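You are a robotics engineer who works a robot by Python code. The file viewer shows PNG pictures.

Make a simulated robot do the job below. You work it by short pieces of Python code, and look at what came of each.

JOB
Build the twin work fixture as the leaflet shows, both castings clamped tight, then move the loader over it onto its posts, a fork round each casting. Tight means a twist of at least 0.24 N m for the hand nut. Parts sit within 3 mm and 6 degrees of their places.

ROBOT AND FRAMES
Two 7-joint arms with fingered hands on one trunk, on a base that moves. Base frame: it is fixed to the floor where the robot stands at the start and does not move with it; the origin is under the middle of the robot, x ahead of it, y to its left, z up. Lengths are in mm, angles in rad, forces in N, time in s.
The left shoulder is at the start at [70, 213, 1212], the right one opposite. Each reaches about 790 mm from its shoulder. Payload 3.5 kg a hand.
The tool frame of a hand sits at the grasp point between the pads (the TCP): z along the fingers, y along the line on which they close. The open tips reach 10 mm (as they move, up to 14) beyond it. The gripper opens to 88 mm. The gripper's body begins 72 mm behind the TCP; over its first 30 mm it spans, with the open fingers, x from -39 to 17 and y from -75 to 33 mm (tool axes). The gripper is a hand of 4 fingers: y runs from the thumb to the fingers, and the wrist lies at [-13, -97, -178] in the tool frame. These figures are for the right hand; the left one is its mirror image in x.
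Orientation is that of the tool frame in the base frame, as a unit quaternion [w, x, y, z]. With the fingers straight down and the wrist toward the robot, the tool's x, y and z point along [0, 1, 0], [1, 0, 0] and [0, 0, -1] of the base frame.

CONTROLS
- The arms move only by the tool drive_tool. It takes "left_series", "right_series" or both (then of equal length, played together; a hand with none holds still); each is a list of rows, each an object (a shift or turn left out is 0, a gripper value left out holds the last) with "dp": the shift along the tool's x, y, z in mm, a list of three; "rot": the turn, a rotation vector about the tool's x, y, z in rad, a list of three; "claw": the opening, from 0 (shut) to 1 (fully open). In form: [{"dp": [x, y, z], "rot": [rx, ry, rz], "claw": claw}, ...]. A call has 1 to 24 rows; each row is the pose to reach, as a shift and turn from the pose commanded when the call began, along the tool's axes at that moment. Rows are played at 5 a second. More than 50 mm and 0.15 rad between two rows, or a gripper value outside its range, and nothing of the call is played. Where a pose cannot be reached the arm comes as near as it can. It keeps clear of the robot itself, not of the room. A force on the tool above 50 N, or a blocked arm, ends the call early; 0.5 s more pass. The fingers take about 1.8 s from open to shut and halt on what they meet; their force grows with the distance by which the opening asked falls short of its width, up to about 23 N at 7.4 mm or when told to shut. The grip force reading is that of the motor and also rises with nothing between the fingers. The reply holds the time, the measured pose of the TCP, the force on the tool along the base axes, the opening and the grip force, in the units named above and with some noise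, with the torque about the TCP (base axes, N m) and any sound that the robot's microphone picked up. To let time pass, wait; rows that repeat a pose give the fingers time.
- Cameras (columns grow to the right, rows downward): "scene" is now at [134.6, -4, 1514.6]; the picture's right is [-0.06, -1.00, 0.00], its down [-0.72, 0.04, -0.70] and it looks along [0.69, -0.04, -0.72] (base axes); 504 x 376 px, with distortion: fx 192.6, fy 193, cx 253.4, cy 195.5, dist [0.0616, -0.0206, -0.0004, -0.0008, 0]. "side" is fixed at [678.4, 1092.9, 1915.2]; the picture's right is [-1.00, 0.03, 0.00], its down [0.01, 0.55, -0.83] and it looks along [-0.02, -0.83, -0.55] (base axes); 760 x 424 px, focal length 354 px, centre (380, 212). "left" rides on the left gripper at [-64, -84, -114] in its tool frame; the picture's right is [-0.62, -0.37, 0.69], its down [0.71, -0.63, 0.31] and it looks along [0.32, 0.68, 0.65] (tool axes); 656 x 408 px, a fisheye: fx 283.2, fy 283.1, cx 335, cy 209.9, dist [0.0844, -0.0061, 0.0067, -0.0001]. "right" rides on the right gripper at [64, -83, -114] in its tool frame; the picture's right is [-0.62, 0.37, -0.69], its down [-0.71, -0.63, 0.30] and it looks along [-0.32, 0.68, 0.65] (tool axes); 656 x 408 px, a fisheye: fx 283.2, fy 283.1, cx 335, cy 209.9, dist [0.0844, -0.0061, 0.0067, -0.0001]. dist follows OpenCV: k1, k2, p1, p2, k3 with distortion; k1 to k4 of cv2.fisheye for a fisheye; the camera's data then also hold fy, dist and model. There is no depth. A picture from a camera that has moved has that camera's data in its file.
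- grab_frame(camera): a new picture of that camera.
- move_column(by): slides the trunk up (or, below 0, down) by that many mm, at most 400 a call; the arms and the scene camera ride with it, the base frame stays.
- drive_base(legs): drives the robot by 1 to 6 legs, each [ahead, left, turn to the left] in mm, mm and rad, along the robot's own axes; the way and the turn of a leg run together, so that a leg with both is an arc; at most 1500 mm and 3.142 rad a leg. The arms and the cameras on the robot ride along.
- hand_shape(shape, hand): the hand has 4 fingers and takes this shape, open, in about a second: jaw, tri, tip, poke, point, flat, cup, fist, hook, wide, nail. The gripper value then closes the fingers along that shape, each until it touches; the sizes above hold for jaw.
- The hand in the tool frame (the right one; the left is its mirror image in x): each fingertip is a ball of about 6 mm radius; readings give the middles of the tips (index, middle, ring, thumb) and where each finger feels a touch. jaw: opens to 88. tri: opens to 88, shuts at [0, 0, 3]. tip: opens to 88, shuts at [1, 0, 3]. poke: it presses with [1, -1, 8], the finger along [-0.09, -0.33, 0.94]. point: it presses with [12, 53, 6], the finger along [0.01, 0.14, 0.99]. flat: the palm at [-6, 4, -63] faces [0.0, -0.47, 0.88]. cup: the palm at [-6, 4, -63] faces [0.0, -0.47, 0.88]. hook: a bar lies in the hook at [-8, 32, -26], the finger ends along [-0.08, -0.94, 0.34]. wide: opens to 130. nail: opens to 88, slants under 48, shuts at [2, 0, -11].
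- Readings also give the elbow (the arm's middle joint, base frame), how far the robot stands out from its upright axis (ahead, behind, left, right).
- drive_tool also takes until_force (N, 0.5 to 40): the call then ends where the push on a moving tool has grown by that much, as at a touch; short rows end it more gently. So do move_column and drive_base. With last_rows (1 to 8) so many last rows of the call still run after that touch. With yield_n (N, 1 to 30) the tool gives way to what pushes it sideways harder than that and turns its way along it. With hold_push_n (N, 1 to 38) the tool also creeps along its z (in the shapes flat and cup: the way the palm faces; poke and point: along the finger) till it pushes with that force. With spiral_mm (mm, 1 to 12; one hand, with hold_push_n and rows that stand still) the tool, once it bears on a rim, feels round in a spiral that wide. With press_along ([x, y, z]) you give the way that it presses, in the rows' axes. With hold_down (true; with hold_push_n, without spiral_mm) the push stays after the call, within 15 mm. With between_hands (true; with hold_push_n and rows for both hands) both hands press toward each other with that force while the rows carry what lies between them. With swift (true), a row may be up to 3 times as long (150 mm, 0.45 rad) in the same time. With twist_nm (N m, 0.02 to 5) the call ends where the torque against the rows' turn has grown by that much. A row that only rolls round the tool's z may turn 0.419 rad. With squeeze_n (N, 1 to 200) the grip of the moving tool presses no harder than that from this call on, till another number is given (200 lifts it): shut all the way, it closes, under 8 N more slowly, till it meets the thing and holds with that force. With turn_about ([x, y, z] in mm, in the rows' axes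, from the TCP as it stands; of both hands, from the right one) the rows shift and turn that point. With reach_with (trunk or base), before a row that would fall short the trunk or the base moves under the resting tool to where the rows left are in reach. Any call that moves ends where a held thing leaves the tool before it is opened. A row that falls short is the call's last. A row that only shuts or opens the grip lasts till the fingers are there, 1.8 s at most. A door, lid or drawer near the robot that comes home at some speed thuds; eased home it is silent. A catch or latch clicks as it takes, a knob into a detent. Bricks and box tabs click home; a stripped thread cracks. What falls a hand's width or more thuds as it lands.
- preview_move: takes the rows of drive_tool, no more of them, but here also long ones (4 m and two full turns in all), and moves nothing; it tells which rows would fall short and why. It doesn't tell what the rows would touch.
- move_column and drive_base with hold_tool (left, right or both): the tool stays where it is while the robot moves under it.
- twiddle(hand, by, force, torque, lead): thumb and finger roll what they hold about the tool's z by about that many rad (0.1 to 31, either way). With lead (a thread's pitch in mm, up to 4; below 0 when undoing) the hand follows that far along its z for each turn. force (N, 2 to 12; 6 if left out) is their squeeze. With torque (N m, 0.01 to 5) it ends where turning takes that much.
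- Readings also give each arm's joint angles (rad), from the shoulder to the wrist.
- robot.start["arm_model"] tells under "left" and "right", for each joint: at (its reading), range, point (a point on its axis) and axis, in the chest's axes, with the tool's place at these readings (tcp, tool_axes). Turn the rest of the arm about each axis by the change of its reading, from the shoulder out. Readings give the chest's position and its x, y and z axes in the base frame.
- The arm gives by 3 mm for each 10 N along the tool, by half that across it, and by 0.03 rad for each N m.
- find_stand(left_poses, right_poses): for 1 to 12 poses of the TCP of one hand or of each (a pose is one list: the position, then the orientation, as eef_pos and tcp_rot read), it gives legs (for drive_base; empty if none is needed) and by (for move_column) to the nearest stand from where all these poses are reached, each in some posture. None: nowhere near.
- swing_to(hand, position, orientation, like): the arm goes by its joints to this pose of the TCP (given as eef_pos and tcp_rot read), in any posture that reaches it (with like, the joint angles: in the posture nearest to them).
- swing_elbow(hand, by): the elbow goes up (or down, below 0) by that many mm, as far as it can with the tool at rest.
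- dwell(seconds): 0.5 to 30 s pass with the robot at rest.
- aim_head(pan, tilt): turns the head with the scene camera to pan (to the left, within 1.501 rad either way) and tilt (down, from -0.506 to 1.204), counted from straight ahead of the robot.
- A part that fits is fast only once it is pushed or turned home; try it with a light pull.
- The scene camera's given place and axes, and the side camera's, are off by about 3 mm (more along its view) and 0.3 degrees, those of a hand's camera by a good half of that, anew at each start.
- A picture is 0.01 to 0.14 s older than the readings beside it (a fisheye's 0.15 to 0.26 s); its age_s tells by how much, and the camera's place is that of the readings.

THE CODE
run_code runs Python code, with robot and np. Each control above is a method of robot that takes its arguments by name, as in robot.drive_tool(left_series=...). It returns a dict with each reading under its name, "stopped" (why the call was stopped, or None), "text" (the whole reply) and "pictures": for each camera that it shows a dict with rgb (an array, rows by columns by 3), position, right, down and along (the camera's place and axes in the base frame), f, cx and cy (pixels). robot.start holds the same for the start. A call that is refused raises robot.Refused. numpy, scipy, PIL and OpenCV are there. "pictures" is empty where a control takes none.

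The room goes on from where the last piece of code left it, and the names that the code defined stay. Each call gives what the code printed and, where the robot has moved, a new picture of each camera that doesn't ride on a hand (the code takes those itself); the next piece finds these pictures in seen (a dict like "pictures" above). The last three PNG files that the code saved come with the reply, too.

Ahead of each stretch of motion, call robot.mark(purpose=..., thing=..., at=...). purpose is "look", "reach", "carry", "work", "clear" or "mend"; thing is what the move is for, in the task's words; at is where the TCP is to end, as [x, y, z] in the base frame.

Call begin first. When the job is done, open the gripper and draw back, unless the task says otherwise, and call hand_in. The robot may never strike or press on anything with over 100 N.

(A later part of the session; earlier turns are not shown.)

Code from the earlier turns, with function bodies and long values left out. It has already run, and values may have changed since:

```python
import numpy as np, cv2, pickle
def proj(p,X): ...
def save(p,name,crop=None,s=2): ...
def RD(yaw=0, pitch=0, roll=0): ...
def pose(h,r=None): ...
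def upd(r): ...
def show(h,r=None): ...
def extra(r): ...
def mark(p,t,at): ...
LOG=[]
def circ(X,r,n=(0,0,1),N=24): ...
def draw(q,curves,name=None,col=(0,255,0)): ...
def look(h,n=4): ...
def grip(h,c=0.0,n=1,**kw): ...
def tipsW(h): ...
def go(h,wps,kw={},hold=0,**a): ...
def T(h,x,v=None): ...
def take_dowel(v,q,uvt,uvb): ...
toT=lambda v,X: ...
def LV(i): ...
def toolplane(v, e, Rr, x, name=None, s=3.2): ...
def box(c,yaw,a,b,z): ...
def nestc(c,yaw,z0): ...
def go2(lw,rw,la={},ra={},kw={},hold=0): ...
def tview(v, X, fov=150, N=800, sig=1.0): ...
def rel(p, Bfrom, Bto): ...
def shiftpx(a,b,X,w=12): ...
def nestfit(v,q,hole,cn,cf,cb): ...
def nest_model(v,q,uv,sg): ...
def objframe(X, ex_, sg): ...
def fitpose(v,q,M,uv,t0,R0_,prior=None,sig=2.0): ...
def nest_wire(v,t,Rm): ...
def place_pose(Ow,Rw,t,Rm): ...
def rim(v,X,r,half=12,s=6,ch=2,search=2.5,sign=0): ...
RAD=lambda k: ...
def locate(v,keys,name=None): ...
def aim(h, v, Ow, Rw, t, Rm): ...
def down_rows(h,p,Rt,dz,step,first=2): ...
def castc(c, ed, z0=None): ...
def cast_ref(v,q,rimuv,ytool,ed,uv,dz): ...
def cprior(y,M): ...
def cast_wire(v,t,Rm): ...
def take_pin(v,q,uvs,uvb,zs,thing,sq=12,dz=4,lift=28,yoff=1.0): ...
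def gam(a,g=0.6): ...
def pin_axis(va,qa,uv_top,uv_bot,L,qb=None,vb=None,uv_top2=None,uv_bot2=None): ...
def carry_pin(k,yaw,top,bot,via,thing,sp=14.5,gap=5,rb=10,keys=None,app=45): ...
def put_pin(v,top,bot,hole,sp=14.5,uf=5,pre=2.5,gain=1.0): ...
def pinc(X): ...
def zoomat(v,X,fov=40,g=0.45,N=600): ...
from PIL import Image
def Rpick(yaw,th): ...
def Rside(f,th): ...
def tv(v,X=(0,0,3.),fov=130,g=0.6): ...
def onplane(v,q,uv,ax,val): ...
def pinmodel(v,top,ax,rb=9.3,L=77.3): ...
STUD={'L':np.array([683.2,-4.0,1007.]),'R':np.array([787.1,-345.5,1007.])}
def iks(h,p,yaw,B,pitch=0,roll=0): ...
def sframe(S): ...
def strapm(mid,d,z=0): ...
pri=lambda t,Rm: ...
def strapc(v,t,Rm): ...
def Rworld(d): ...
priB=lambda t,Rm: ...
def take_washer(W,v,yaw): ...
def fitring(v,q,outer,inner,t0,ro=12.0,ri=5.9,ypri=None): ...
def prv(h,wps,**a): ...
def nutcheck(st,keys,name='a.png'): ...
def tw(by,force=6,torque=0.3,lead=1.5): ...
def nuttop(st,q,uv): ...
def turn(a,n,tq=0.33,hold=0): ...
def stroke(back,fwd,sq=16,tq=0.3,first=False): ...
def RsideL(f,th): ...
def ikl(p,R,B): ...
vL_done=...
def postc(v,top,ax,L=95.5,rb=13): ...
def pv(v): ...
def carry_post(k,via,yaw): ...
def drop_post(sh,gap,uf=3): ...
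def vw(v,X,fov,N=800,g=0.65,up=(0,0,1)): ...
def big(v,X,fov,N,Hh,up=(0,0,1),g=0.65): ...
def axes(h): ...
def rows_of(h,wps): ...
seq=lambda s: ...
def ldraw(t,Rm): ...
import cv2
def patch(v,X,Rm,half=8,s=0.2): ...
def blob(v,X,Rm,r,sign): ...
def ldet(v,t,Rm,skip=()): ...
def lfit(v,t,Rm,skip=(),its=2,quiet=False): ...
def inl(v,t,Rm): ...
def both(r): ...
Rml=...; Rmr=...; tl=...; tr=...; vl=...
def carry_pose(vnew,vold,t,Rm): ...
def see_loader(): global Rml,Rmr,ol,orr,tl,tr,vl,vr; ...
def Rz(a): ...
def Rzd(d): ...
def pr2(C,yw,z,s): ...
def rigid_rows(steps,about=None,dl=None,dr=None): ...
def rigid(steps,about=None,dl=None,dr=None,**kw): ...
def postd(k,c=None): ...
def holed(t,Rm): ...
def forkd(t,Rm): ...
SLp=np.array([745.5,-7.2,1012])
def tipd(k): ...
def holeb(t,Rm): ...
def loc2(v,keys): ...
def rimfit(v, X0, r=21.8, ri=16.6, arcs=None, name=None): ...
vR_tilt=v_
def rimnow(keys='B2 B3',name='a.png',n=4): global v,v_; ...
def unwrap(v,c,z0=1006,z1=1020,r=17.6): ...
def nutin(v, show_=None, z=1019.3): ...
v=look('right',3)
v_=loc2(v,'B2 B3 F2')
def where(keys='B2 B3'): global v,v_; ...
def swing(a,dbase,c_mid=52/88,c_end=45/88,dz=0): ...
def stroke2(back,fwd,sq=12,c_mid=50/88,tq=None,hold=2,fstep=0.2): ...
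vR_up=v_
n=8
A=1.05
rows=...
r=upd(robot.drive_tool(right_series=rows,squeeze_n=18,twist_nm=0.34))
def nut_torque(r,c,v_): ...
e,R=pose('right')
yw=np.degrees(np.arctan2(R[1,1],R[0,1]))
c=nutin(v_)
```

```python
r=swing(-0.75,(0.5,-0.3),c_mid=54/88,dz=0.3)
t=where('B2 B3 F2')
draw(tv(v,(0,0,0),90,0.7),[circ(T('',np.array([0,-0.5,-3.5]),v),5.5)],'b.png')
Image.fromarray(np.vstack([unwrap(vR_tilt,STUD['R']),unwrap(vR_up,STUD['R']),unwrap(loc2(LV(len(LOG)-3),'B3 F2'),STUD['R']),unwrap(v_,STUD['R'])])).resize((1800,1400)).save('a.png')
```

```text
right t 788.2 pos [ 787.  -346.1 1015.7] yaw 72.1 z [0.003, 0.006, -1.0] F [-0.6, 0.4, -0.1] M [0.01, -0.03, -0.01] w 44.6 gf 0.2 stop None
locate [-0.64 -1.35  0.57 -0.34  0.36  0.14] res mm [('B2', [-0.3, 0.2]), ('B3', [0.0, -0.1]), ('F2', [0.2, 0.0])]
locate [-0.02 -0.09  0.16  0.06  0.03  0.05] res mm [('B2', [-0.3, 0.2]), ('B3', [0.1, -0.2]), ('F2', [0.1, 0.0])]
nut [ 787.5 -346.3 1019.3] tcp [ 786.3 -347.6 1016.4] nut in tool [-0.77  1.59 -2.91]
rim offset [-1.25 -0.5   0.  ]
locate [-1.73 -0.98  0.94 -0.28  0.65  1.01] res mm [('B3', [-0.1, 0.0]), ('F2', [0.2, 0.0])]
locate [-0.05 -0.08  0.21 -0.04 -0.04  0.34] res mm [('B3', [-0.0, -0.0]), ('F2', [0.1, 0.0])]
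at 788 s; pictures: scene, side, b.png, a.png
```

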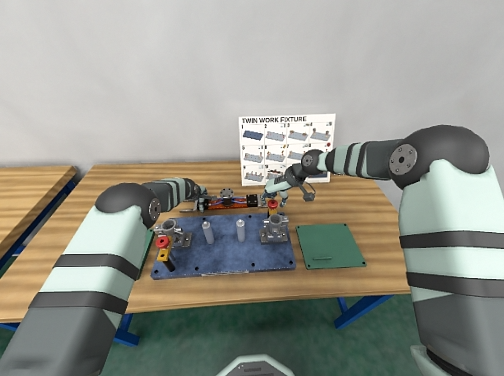

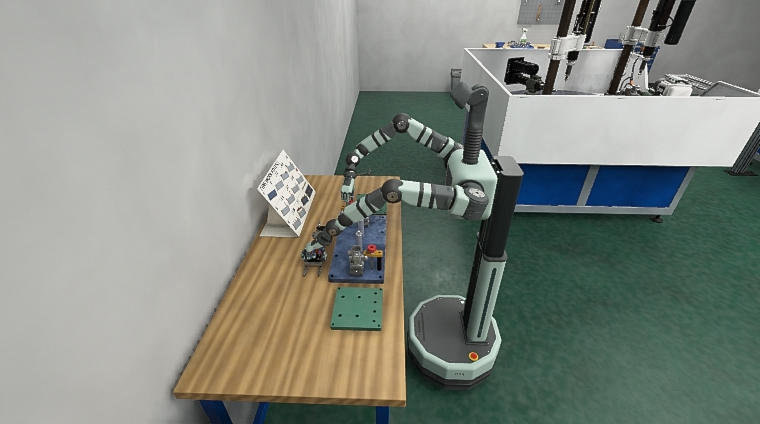

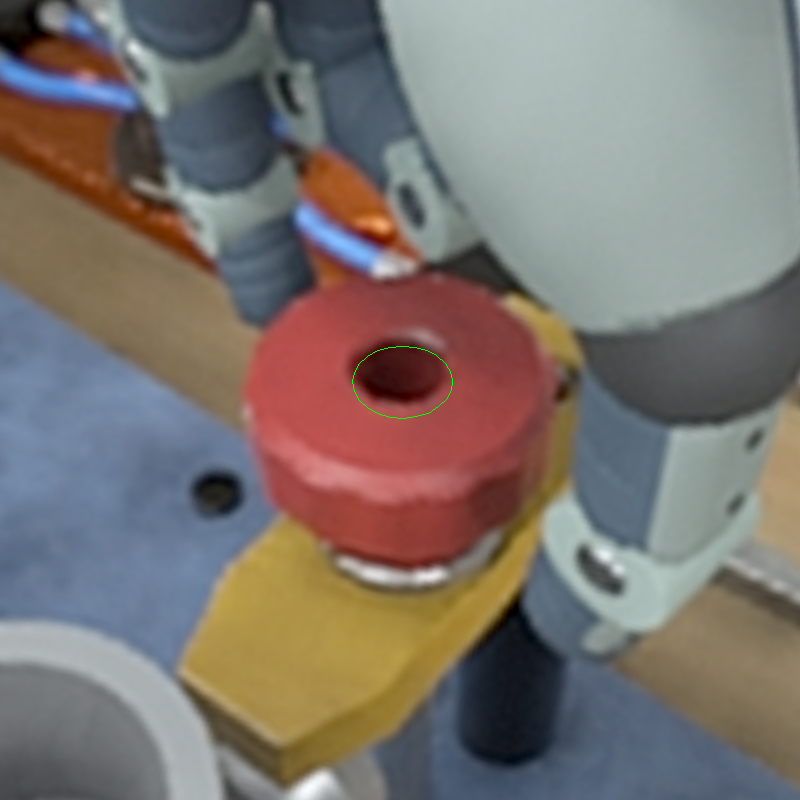

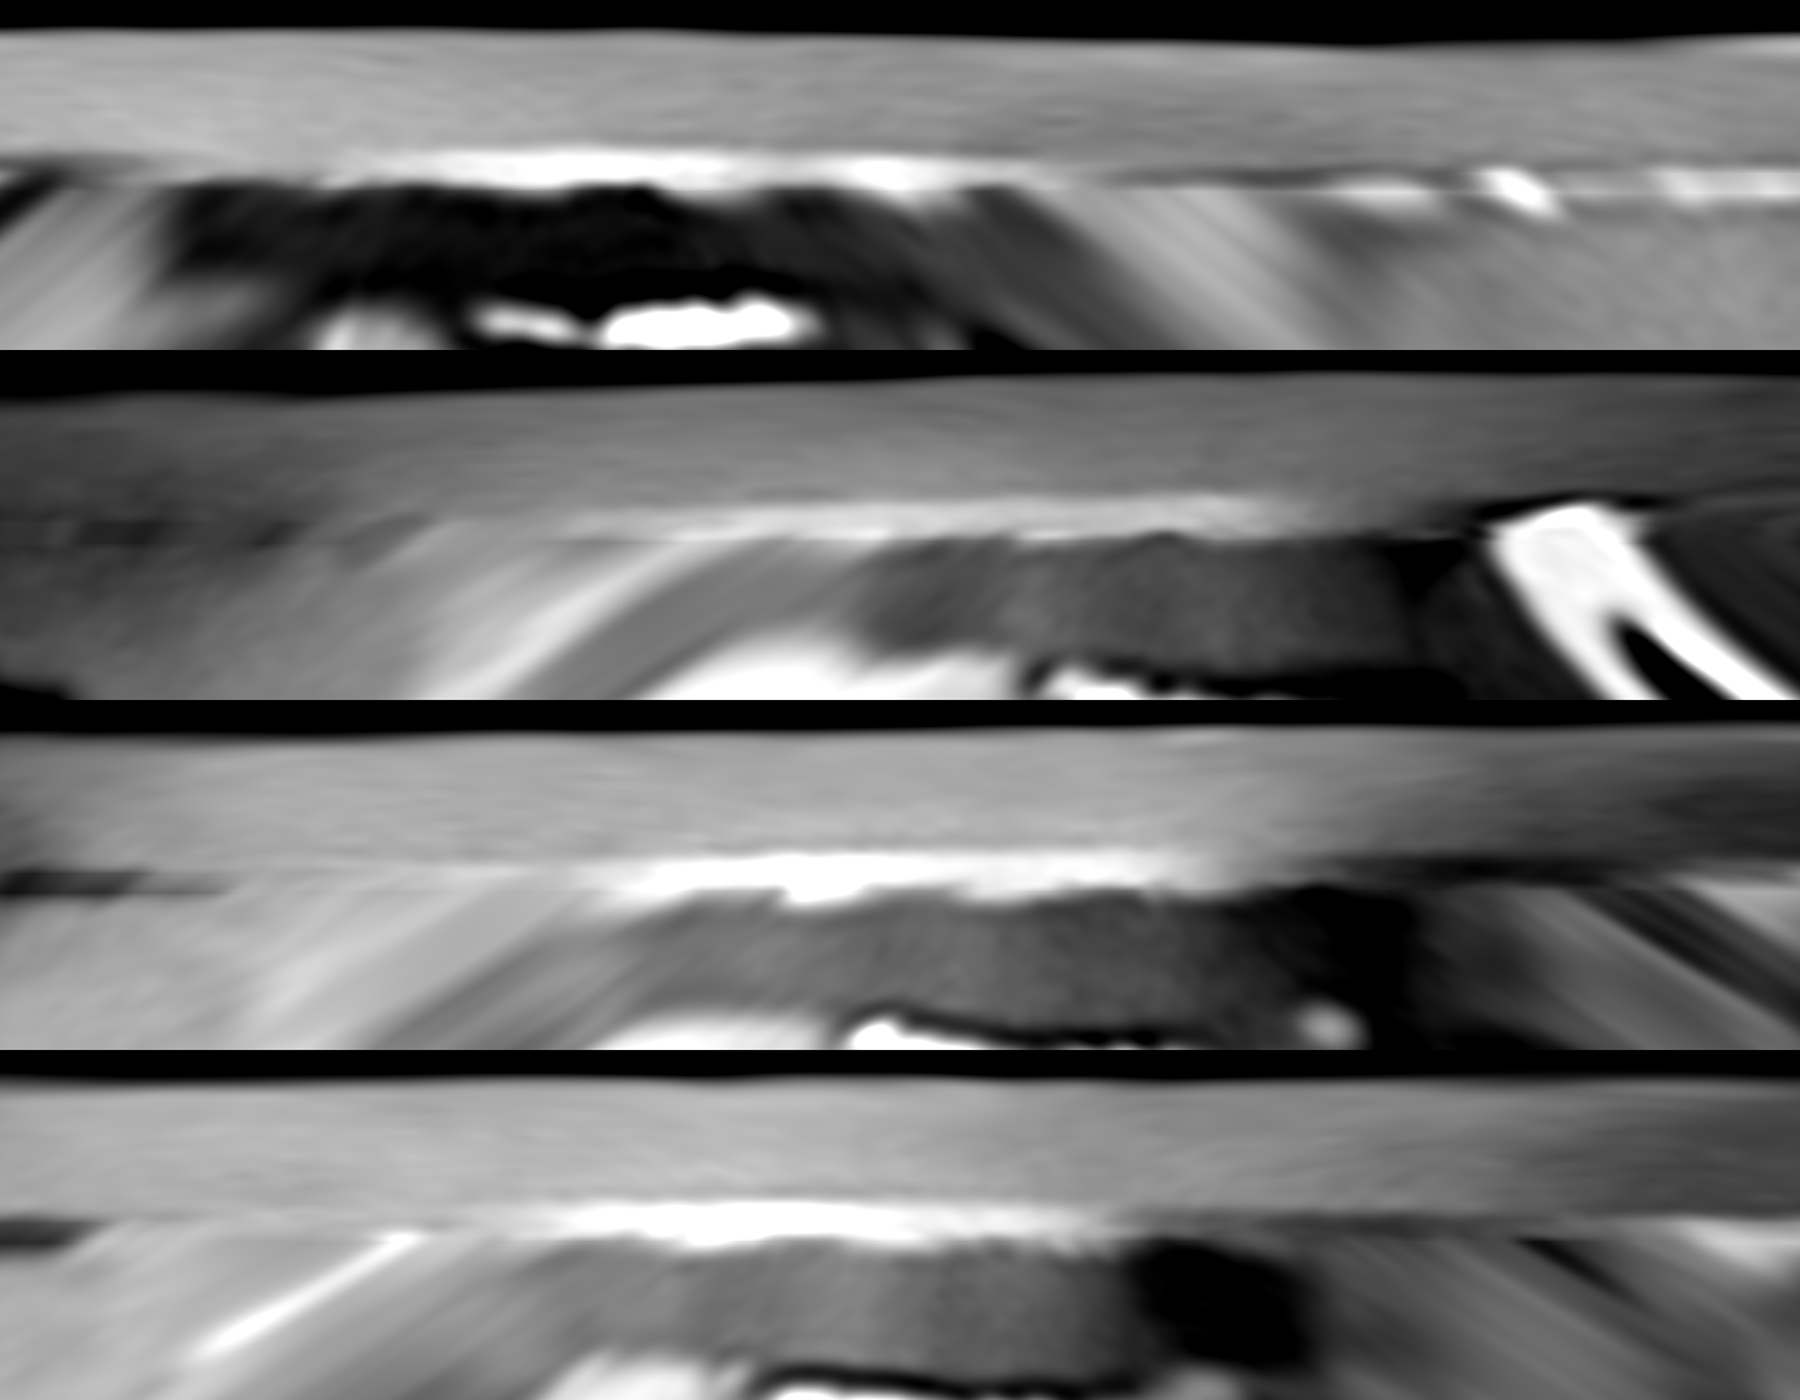

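```python
def short(dp,A=0.45,sq=20,tq=0.36,n=4):
    d=[float(x) for x in dp]
    rows=[{'dp':d,'claw':0.47},{'dp':d,'claw':0.0}]+[{'dp':d,'rot':[0,0,A*(i+1)/n]} for i in range(n)]+[{'dp':d,'rot':[0,0,A]}]*2
    r=upd(robot.drive_tool(right_series=rows,squeeze_n=sq,twist_nm=tq)); show('right'); extra(r); print(r['right_fingertips'])
    e,R=pose('right'); yw=np.degrees(np.arctan2(R[1,1],R[0,1]))
    rimnow('B2 B3' if yw<60 else 'B2 B3 F2'); c=nutin(v_); print('nut in tool',toT(v_,c).round(2),c,'twist about the nut',round(nut_torque(r,np.r_[STUD['R'][:2],1013],v_),3)); return r
r=short((-0.7,1.7,0.2))
```

```text
right t 791.3 pos [ 791.  -345.6 1015.5] yaw 46.7 z [0.005, 0.007, -1.0] F [3.8, -2.7, -0.6] M [0.02, -0.02, 0.26] w 24.4 gf 20.0 stop None
  > right_touch: [[0.3, 16.4, 2.5], -, -, [-3.3, -16.5, 1.4]]
  > right joints allow a turn about the tool's z of: [1.222, -1.222]
[[1.1, 19.5, 3.3], [-7.7, -2.1, -49.8], [-21.3, -4.1, -55.3], [-5.0, -19.3, 1.9]]
locate [-0.93 -0.57 -0.04 -0.16  0.49 -0.39] res mm [('B2', [-0.1, -0.1]), ('B3', [0.1, 0.1])]
locate [-0.16 -0.05  0.17  0.11  0.03 -0.17] res mm [('B2', [-0.1, -0.1]), ('B3', [0.1, 0.0])]
rim offset [-0.5  -0.25  0.  ]
tcp [ 789.9 -346.3 1015.6]
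nut in tool [ 1.7  -1.32 -3.73] [ 787.7 -346.1 1019.3] twist about the nut 0.254
at 791 s; pictures: scene, side, a.png
```

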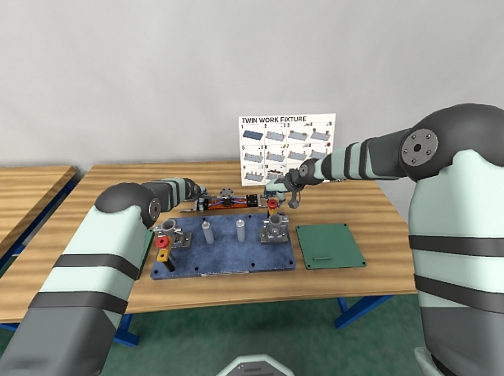

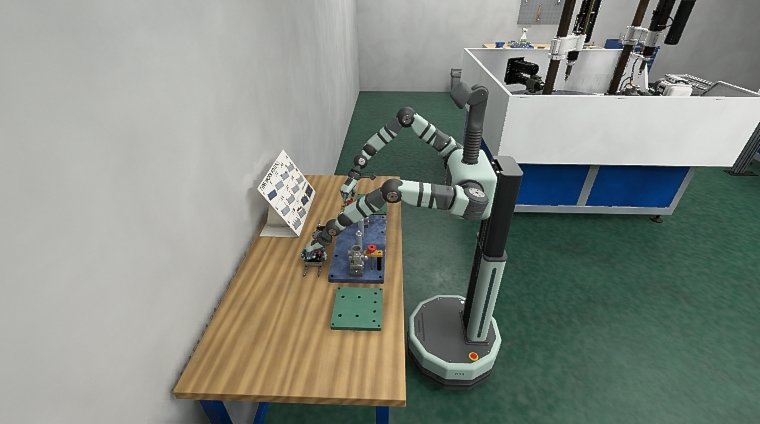

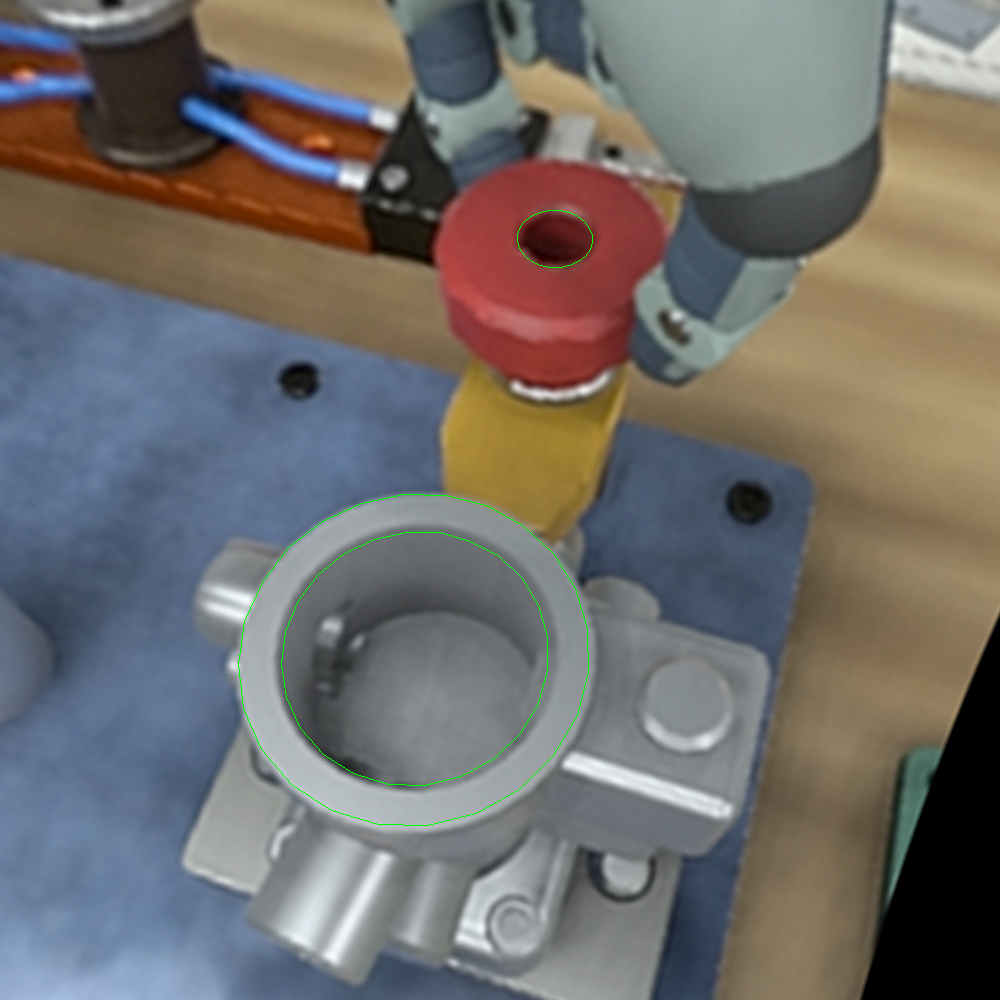

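```python
rows=[{'dp':[0.8,0,0],'rot':[0,0,0.09*(i+1)],'claw':0} for i in range(3)]; rows+=[dict(rows[-1])]*2
r=upd(robot.drive_tool(right_series=rows,squeeze_n=22,twist_nm=0.12)); show('right'); extra(r); print(r['right_fingertips'])
rimnow('B2 B3'); c=nutin(v_); print('nut in tool',toT(v_,c).round(2),c,'twist about the nut',round(nut_torque(r,np.r_[STUD['R'][:2],1013],v_),3))
```

```text
right t 792.8 pos [ 793.6 -354.7 1014.7] yaw 30.0 z [0.009, -0.005, -1.0] F [10.4, -14.4, 0.0] M [-0.02, -0.05, -0.11] w 22.1 gf 22.4 stop None
  > right_touch: [[2.4, 12.8, 1.8], -, -, [-1.1, -9.2, 0.4]]
  > right joints allow a turn about the tool's z of: [1.047, -1.396]
[[0.0, 14.6, 2.1], [-7.7, -2.1, -49.8], [-21.3, -4.1, -55.3], [-3.3, -12.1, -0.2]]
locate [-0.23 -0.47 -0.04 -0.3   0.16 -0.15] res mm [('B2', [0.0, 0.0]), ('B3', [0.0, 0.0])]
locate [-0.03 -0.02  0.05 -0.02  0.    0.01] res mm [('B2', [0.0, -0.0]), ('B3', [-0.0, 0.0])]
rim offset [-0.5  0.   0. ]
tcp [ 793.3 -355.2 1014.7]
nut in tool [10.75 -0.01 -4.71] [ 787.9 -345.9 1019.3] twist about the nut -0.098
at 793 s; pictures: scene, side, a.png
```

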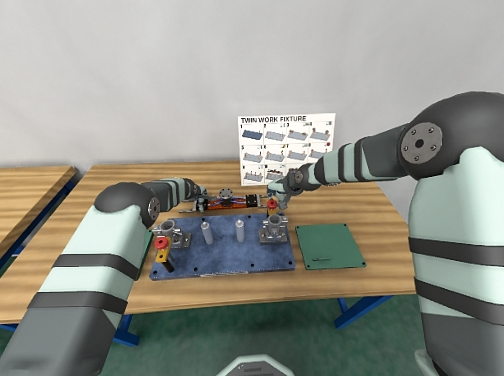

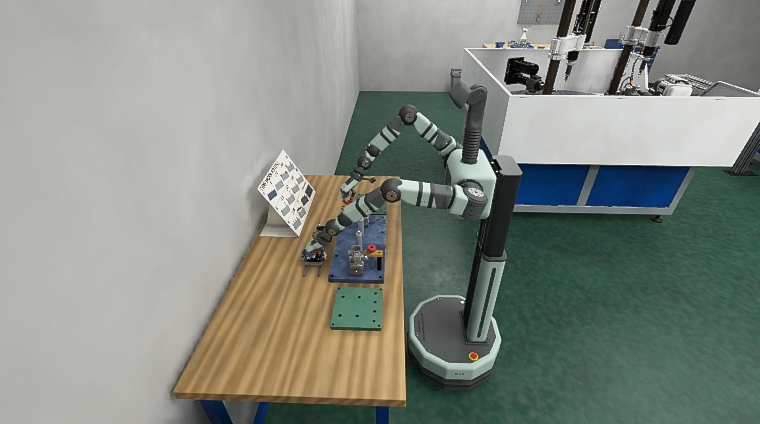

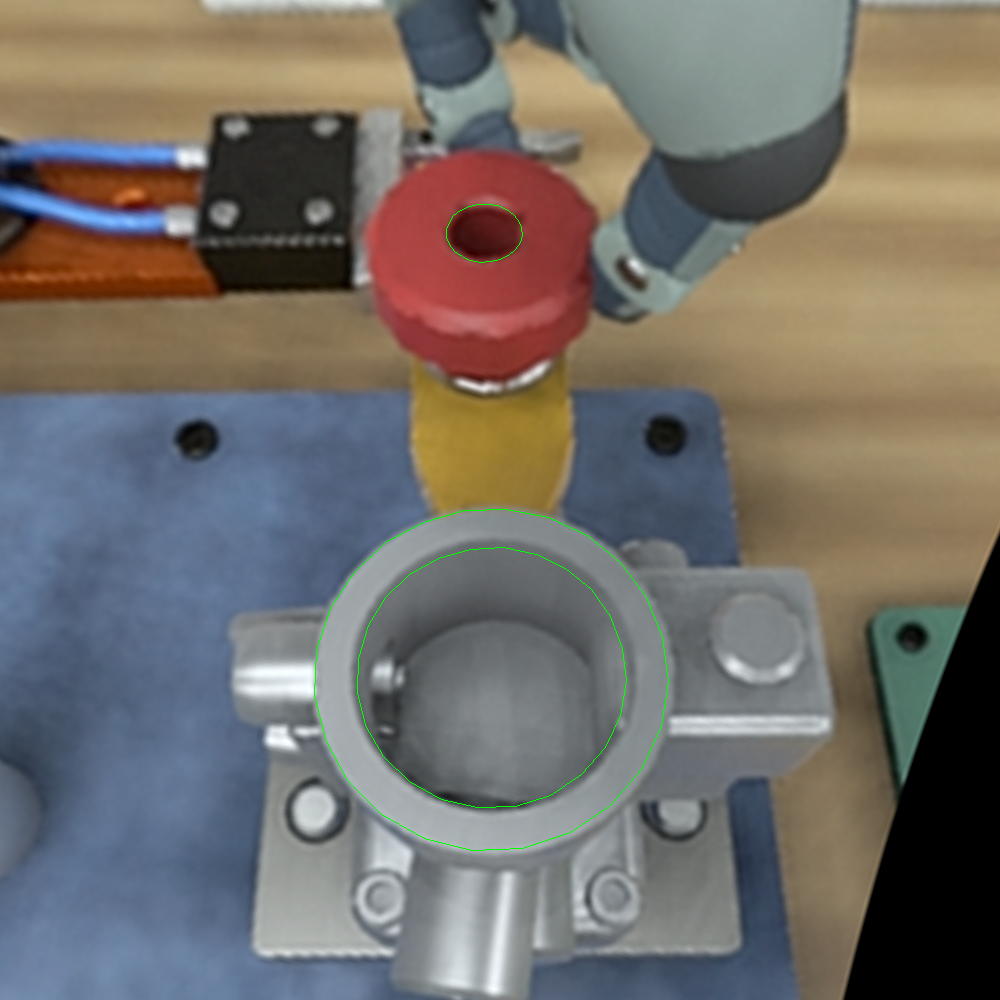

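```python
r=swing(-0.78,(0.3,-0.6),c_mid=54/88)
t=where('B2 B3 F2')
draw(tv(v,(0,0,0),90,0.7),[circ(T('',np.array([0,-0.5,-3.5]),v),5.5)],'b.png')
v_pre=v_
```

```text
right t 796.0 pos [ 789.6 -345.4 1014.5] yaw 75.5 z [-0.003, 0.004, -1.0] F [-0.6, 0.2, -0.8] M [0.0, 0.0, 0.0] w 44.4 gf 0.0 stop None
locate [-2.99  0.15  1.2   0.37  0.56  1.37] res mm [('B2', [-0.2, 0.0]), ('B3', [-0.0, -0.1]), ('F2', [0.3, 0.1])]
locate [-0.08 -0.09  0.17 -0.01 -0.1   0.49] res mm [('B2', [-0.2, 0.1]), ('B3', [0.0, -0.2]), ('F2', [0.1, 0.1])]
nut [ 787.3 -346.7 1019.3] tcp [ 786.4 -345.1 1015.9] nut in tool [-1.29 -1.26 -3.45]
rim offset [-0.75 -0.5   0.  ]
at 796 s; pictures: scene, side, b.png
```

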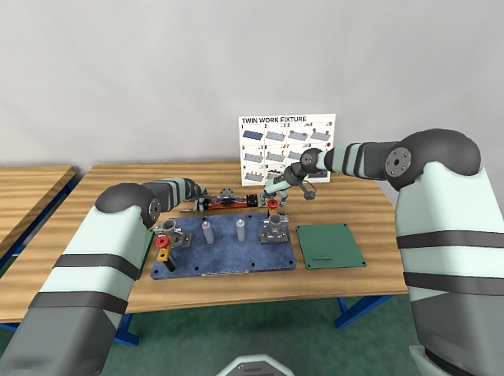

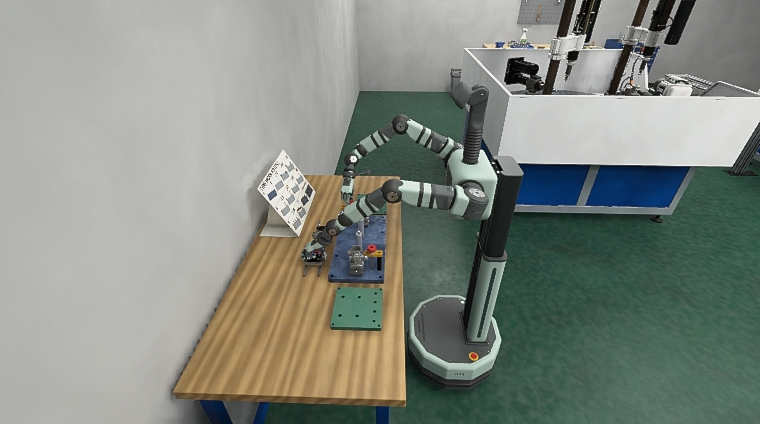

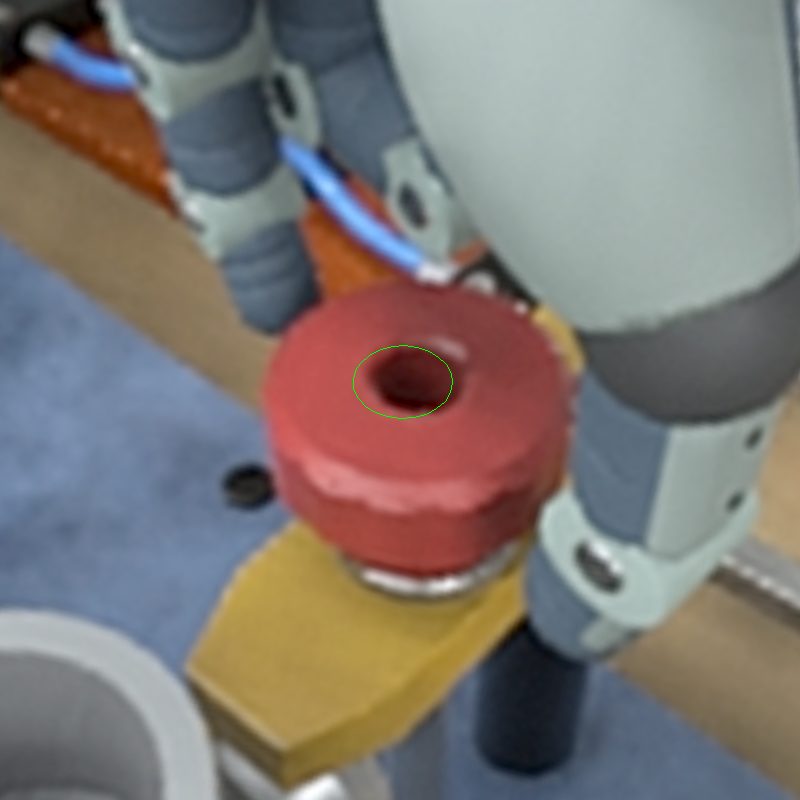

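```python
r=short((-0.4,-0.8,0.0),A=0.40,sq=21,tq=0.38)
Image.fromarray(np.vstack([unwrap(v_pre,STUD['R']),unwrap(v_,STUD['R'])])).resize((1800,700)).save('b.png')
```

```text
right t 799.3 pos [ 789.8 -345.5 1014.4] yaw 53.4 z [-0.003, 0.005, -1.0] F [0.2, 1.6, 0.0] M [0.03, 0.02, 0.36] w 25.1 gf 21.0 stop None
  > right_touch: [[1.8, 15.7, 2.9], -, -, [-2.7, -17.2, 2.3]]
  > right joints allow a turn about the tool's z of: [1.396, -1.047]
[[2.6, 18.6, 3.4], [-7.3, -1.9, -49.4], [-21.0, -4.0, -54.9], [-4.2, -19.9, 2.0]]
locate [-1.84  0.82  0.18  0.96  0.57 -0.13] res mm [('B2', [-0.2, -0.3]), ('B3', [0.3, 0.1])]
locate [-0.24  0.01  0.26  0.36  0.03 -0.44] res mm [('B2', [-0.2, -0.1]), ('B3', [0.2, 0.1])]
rim offset [-0.25 -0.75  0.  ]
tcp [ 787.7 -344.6 1014.8]
nut in tool [-1.11 -1.78 -4.5 ] [ 787.5 -346.7 1019.3] twist about the nut 0.36
at 799 s; pictures: scene, side, a.png, b.png
```

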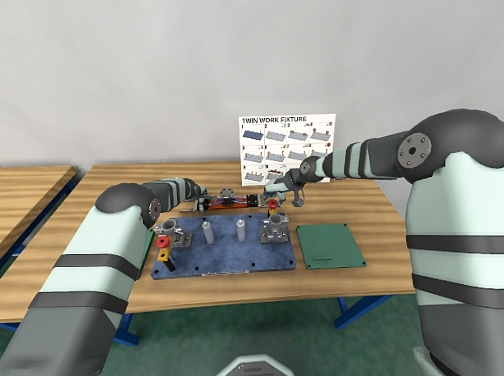

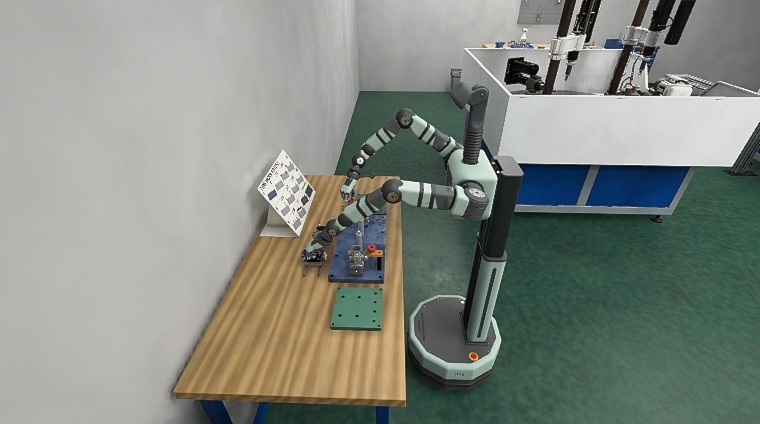

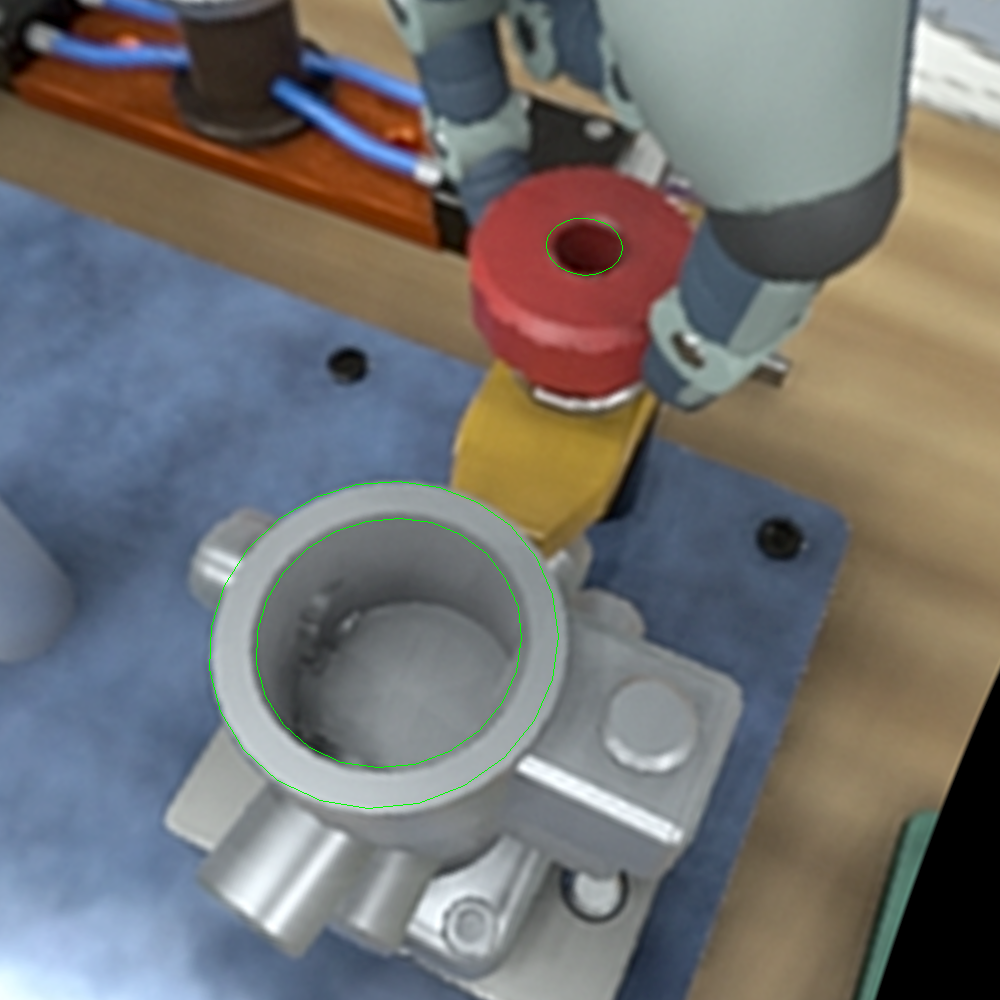

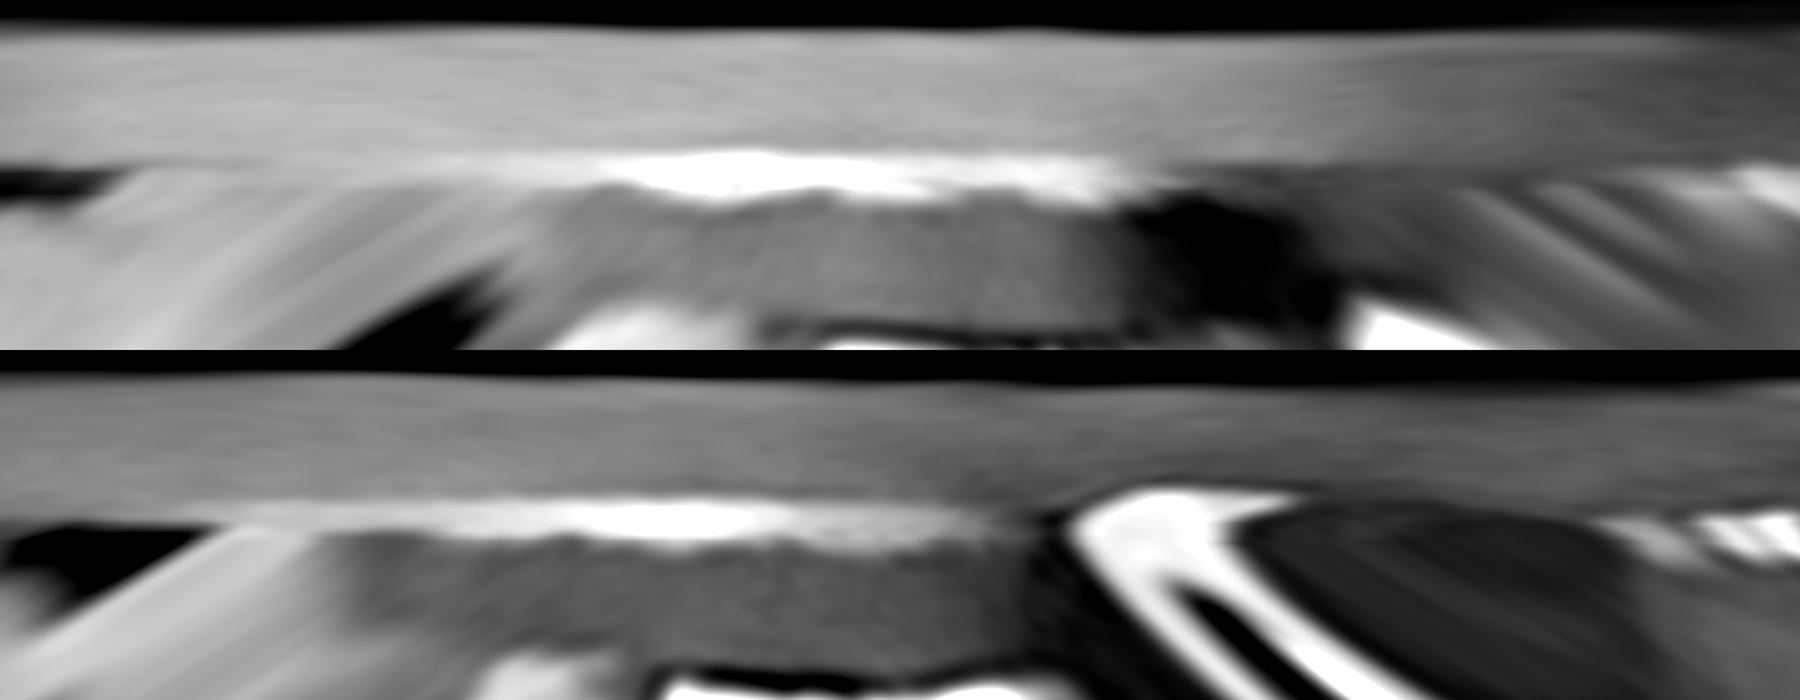

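```python
e,Rr=pose('right'); mark('clear','right hand nut',(e+[0,0,45]).tolist())
grip('right',48/88,1)
e,Rr=pose('right')
a=look('left'); tl,Rml,ol=lfit(a,*carry_pose(a,vl,tl,Rml)) if False else lfit(a,tl,Rml); vl=a; inl(vl,tl,Rml)
ywL=-2.7; LC2=np.array([925.2,-184.6,882.])
pR,RR=pr2(LC2,ywL,975,-1)
mark('reach','loader',pr2(LC2,ywL,895,-1)[0].tolist())
wps=[(e+[0,0,45],Rr),(np.array([pR[0]-5,pR[1]-2,1060.]),RD(2)),(pR,RR)]
if prv('right',wps,blend=25,step=30):
    r=go('right',wps,blend=25,step=30,end=6)
    r=upd(robot.hand_shape(shape='tri',hand='right')); both(r)
    vr=look('right'); tr,Rmr,orr=lfit(vr,tr,Rmr); inl(vr,tr,Rmr)
    save(vr,'b.png')
print('left casting:')
w=loc2(vL_done,'F0 F1'); c=rimfit(w,np.r_[SLp[:2],1011])
q_=vw(w,STUD['L']+[32,0,-10],170,900,g=0.8); draw(q_,[circ(np.r_[SLp[:2],1011],21.8),circ(c,16.6)],'a.png')
```

```text
right t 801.4 pos [ 789.7 -345.2 1015.3] yaw 52.7 z [-0.002, 0.007, -1.0] F [-0.7, -0.2, 0.4] M [-0.01, 0.0, 0.01] w 48.2 gf 0.1 stop None
  > right joints allow a turn about the tool's z of: [1.396, -1.047]
  tips [[0.2, 29.0, 2.7], [-7.3, -2.2, -40.1], [-20.9, -6.8, -46.9], [0.5, -30.3, 2.3]]
n 5 rms px 0.21 t [ 925.76 -184.79  880.74] rot deg [-0.16  0.37 -2.84]
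TCP in loader [  0.47 104.09  15.78] [ 0.11 -0.28 -0.58]
14 every row is in reach
right t 805.4 pos [ 919.5 -290.6  975.2] yaw -2.8 z [0.004, -0.004, -1.0] F [-0.3, -0.1, -0.3] M [0.02, 0.01, -0.01] w 48.5 gf 0.1 stop None
  > right joints allow a turn about the tool's z of: [0.349, -0.873]
   left F [0.1, 0.2, -0.1] M [0.01, -0.01, -0.01] w 70.9 gf 0.2 touch None pos [931.6, -80.3, 896.1]
   right F [-0.6, -0.6, 0.2] M [-0.02, 0.0, 0.0] w 81.5 gf 0.0 touch None pos [919.6, -290.8, 974.9]
  t 806.3 stopped None
n 14 rms px 0.24 t [ 924.71 -185.67  881.31] rot deg [ 0.01  0.52 -2.79]
TCP in loader [  -0.85 -105.26   93.57] [-0.17 -0.64  0.04]
left casting:
locate [-3.65 -0.51 -1.06 -0.77  1.    1.52] res mm [('F0', [1.1, 1.3]), ('F1', [-0.2, -0.1])]
locate [-0.08  0.05 -0.9  -0.3   0.08  1.31] res mm [('F0', [0.8, 0.8]), ('F1', [-0.3, -0.2])]
rim offset [-2.25 -1.    0.  ]
at 806 s; pictures: scene, side, b.png, a.png
```

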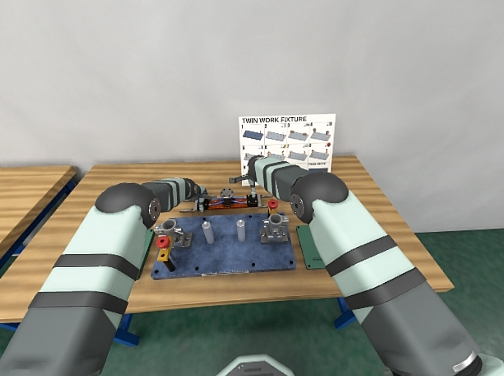

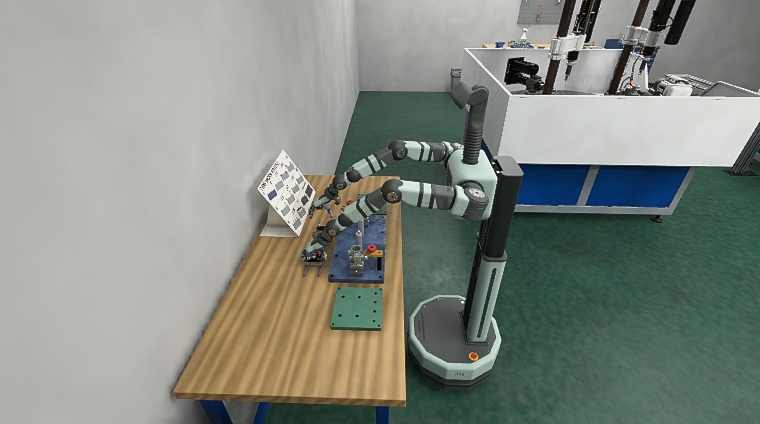

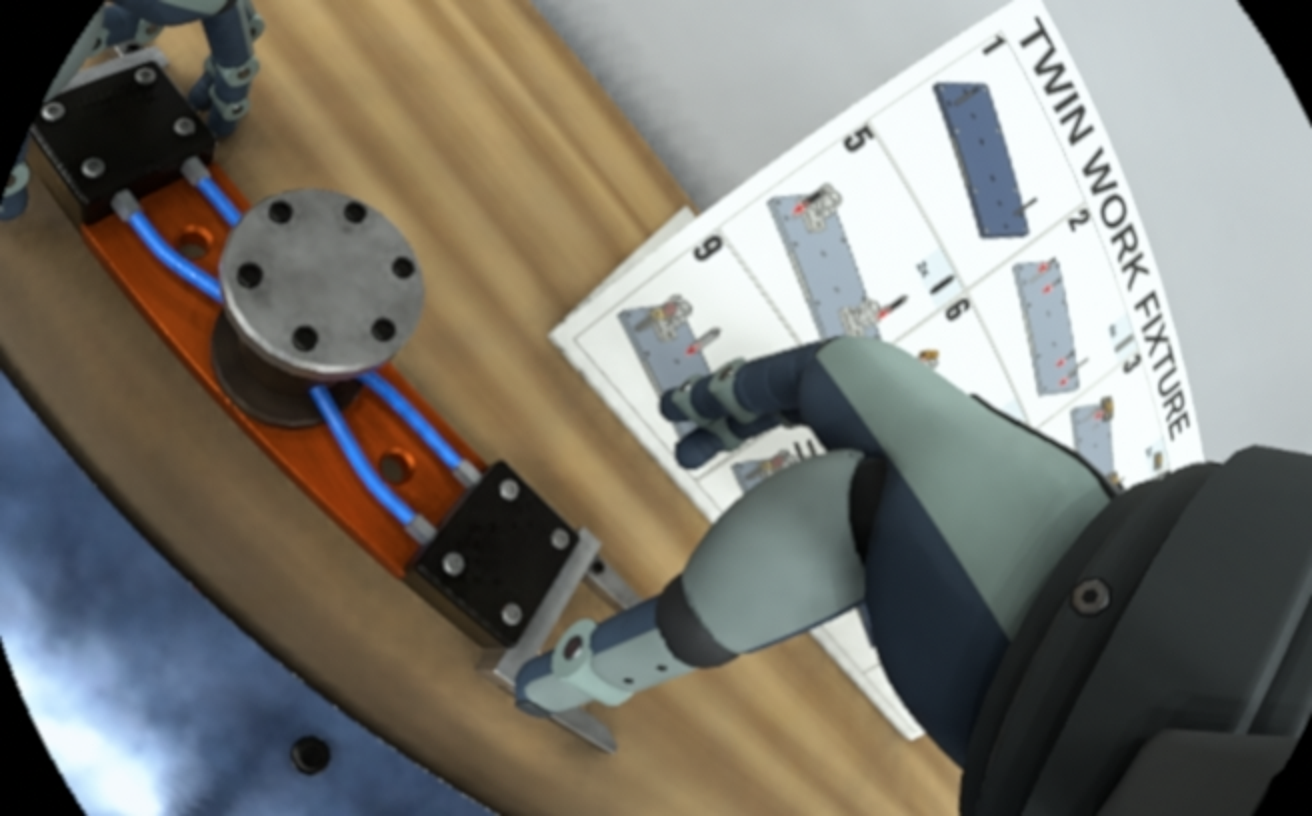

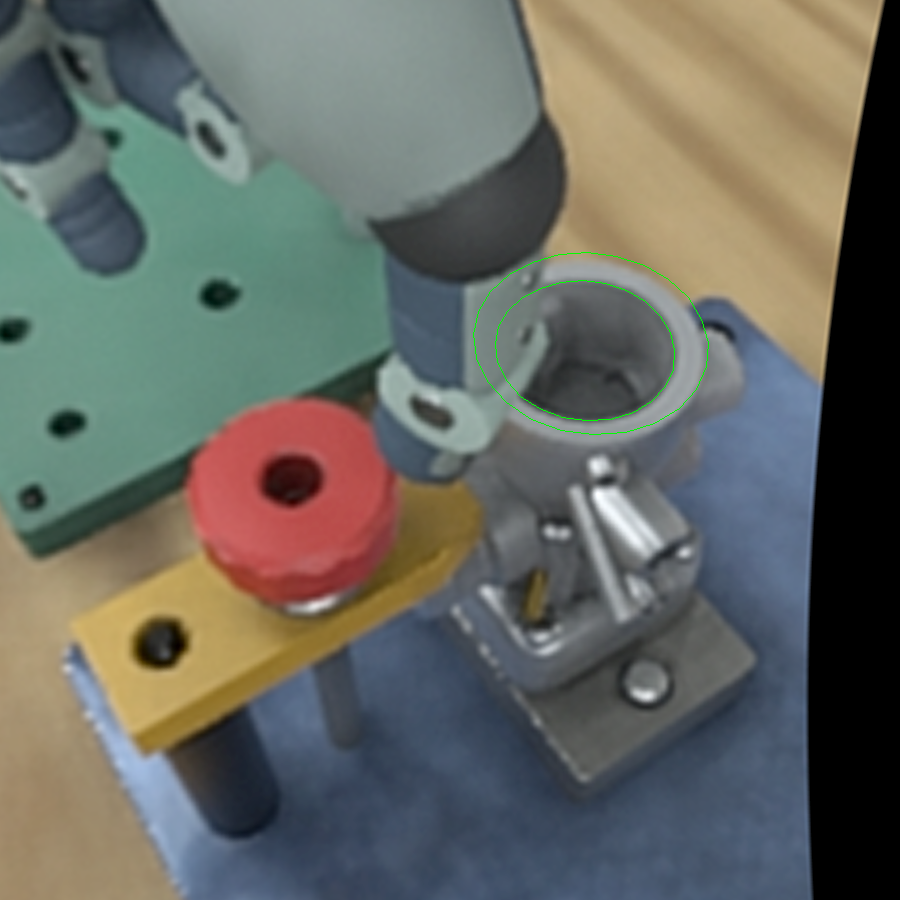

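```python
cl=[]
for i in range(150,len(LOG)):
    w=LV(i); d=SLp-w['position']; dist=np.linalg.norm(d); ang=np.degrees(np.arccos(d@w['along']/dist)); uv=proj(w,[SLp])[0]
    if 15<uv[0]<641 and 15<uv[1]<393 and ang<75 and dist<330: cl.append(i); print(i,LOG[i][0],round(dist),w['position'].round(),uv.round())
ims=[]
for i in cl[-12:]:
    w=LV(i); q=vw(w,SLp+[-15,0,-35],170,500,g=0.75); a=draw(q,[circ(np.r_[SLp[:2],1011],21.8),circ(np.r_[STUD['L'][:2],1019.3],5.5)]); cv2.putText(a,str(i),(10,30),0,1,(255,0,0),2); ims.append(a)
while len(ims)%4: ims.append(np.zeros_like(ims[0]))
Image.fromarray(np.vstack([np.hstack(ims[k:k+4]) for k in range(0,len(ims),4)])).save('a.png')
```

```text
153 right 206 [ 620.  -86. 1154.] [345. 327.]
155 right 197 [ 623.  -88. 1144.] [354. 323.]
156 right 193 [ 621.  -85. 1137.] [362. 328.]
157 right 191 [ 621.  -85. 1134.] [366. 328.]
158 right 206 [ 580.   22. 1131.] [368. 233.]
159 right 182 [ 647. -101. 1133.] [358. 348.]
160 right 216 [ 646. -101. 1180.] [310. 344.]
173 left 196 [ 694.  132. 1140.] [509.  41.]
189 left 208 [ 686. -131. 1168.] [349. 364.]
191 left 204 [ 658. -128. 1151.] [318. 328.]
193 left 199 [ 656. -128. 1143.] [308. 325.]
at 806 s; pictures: a.png
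```

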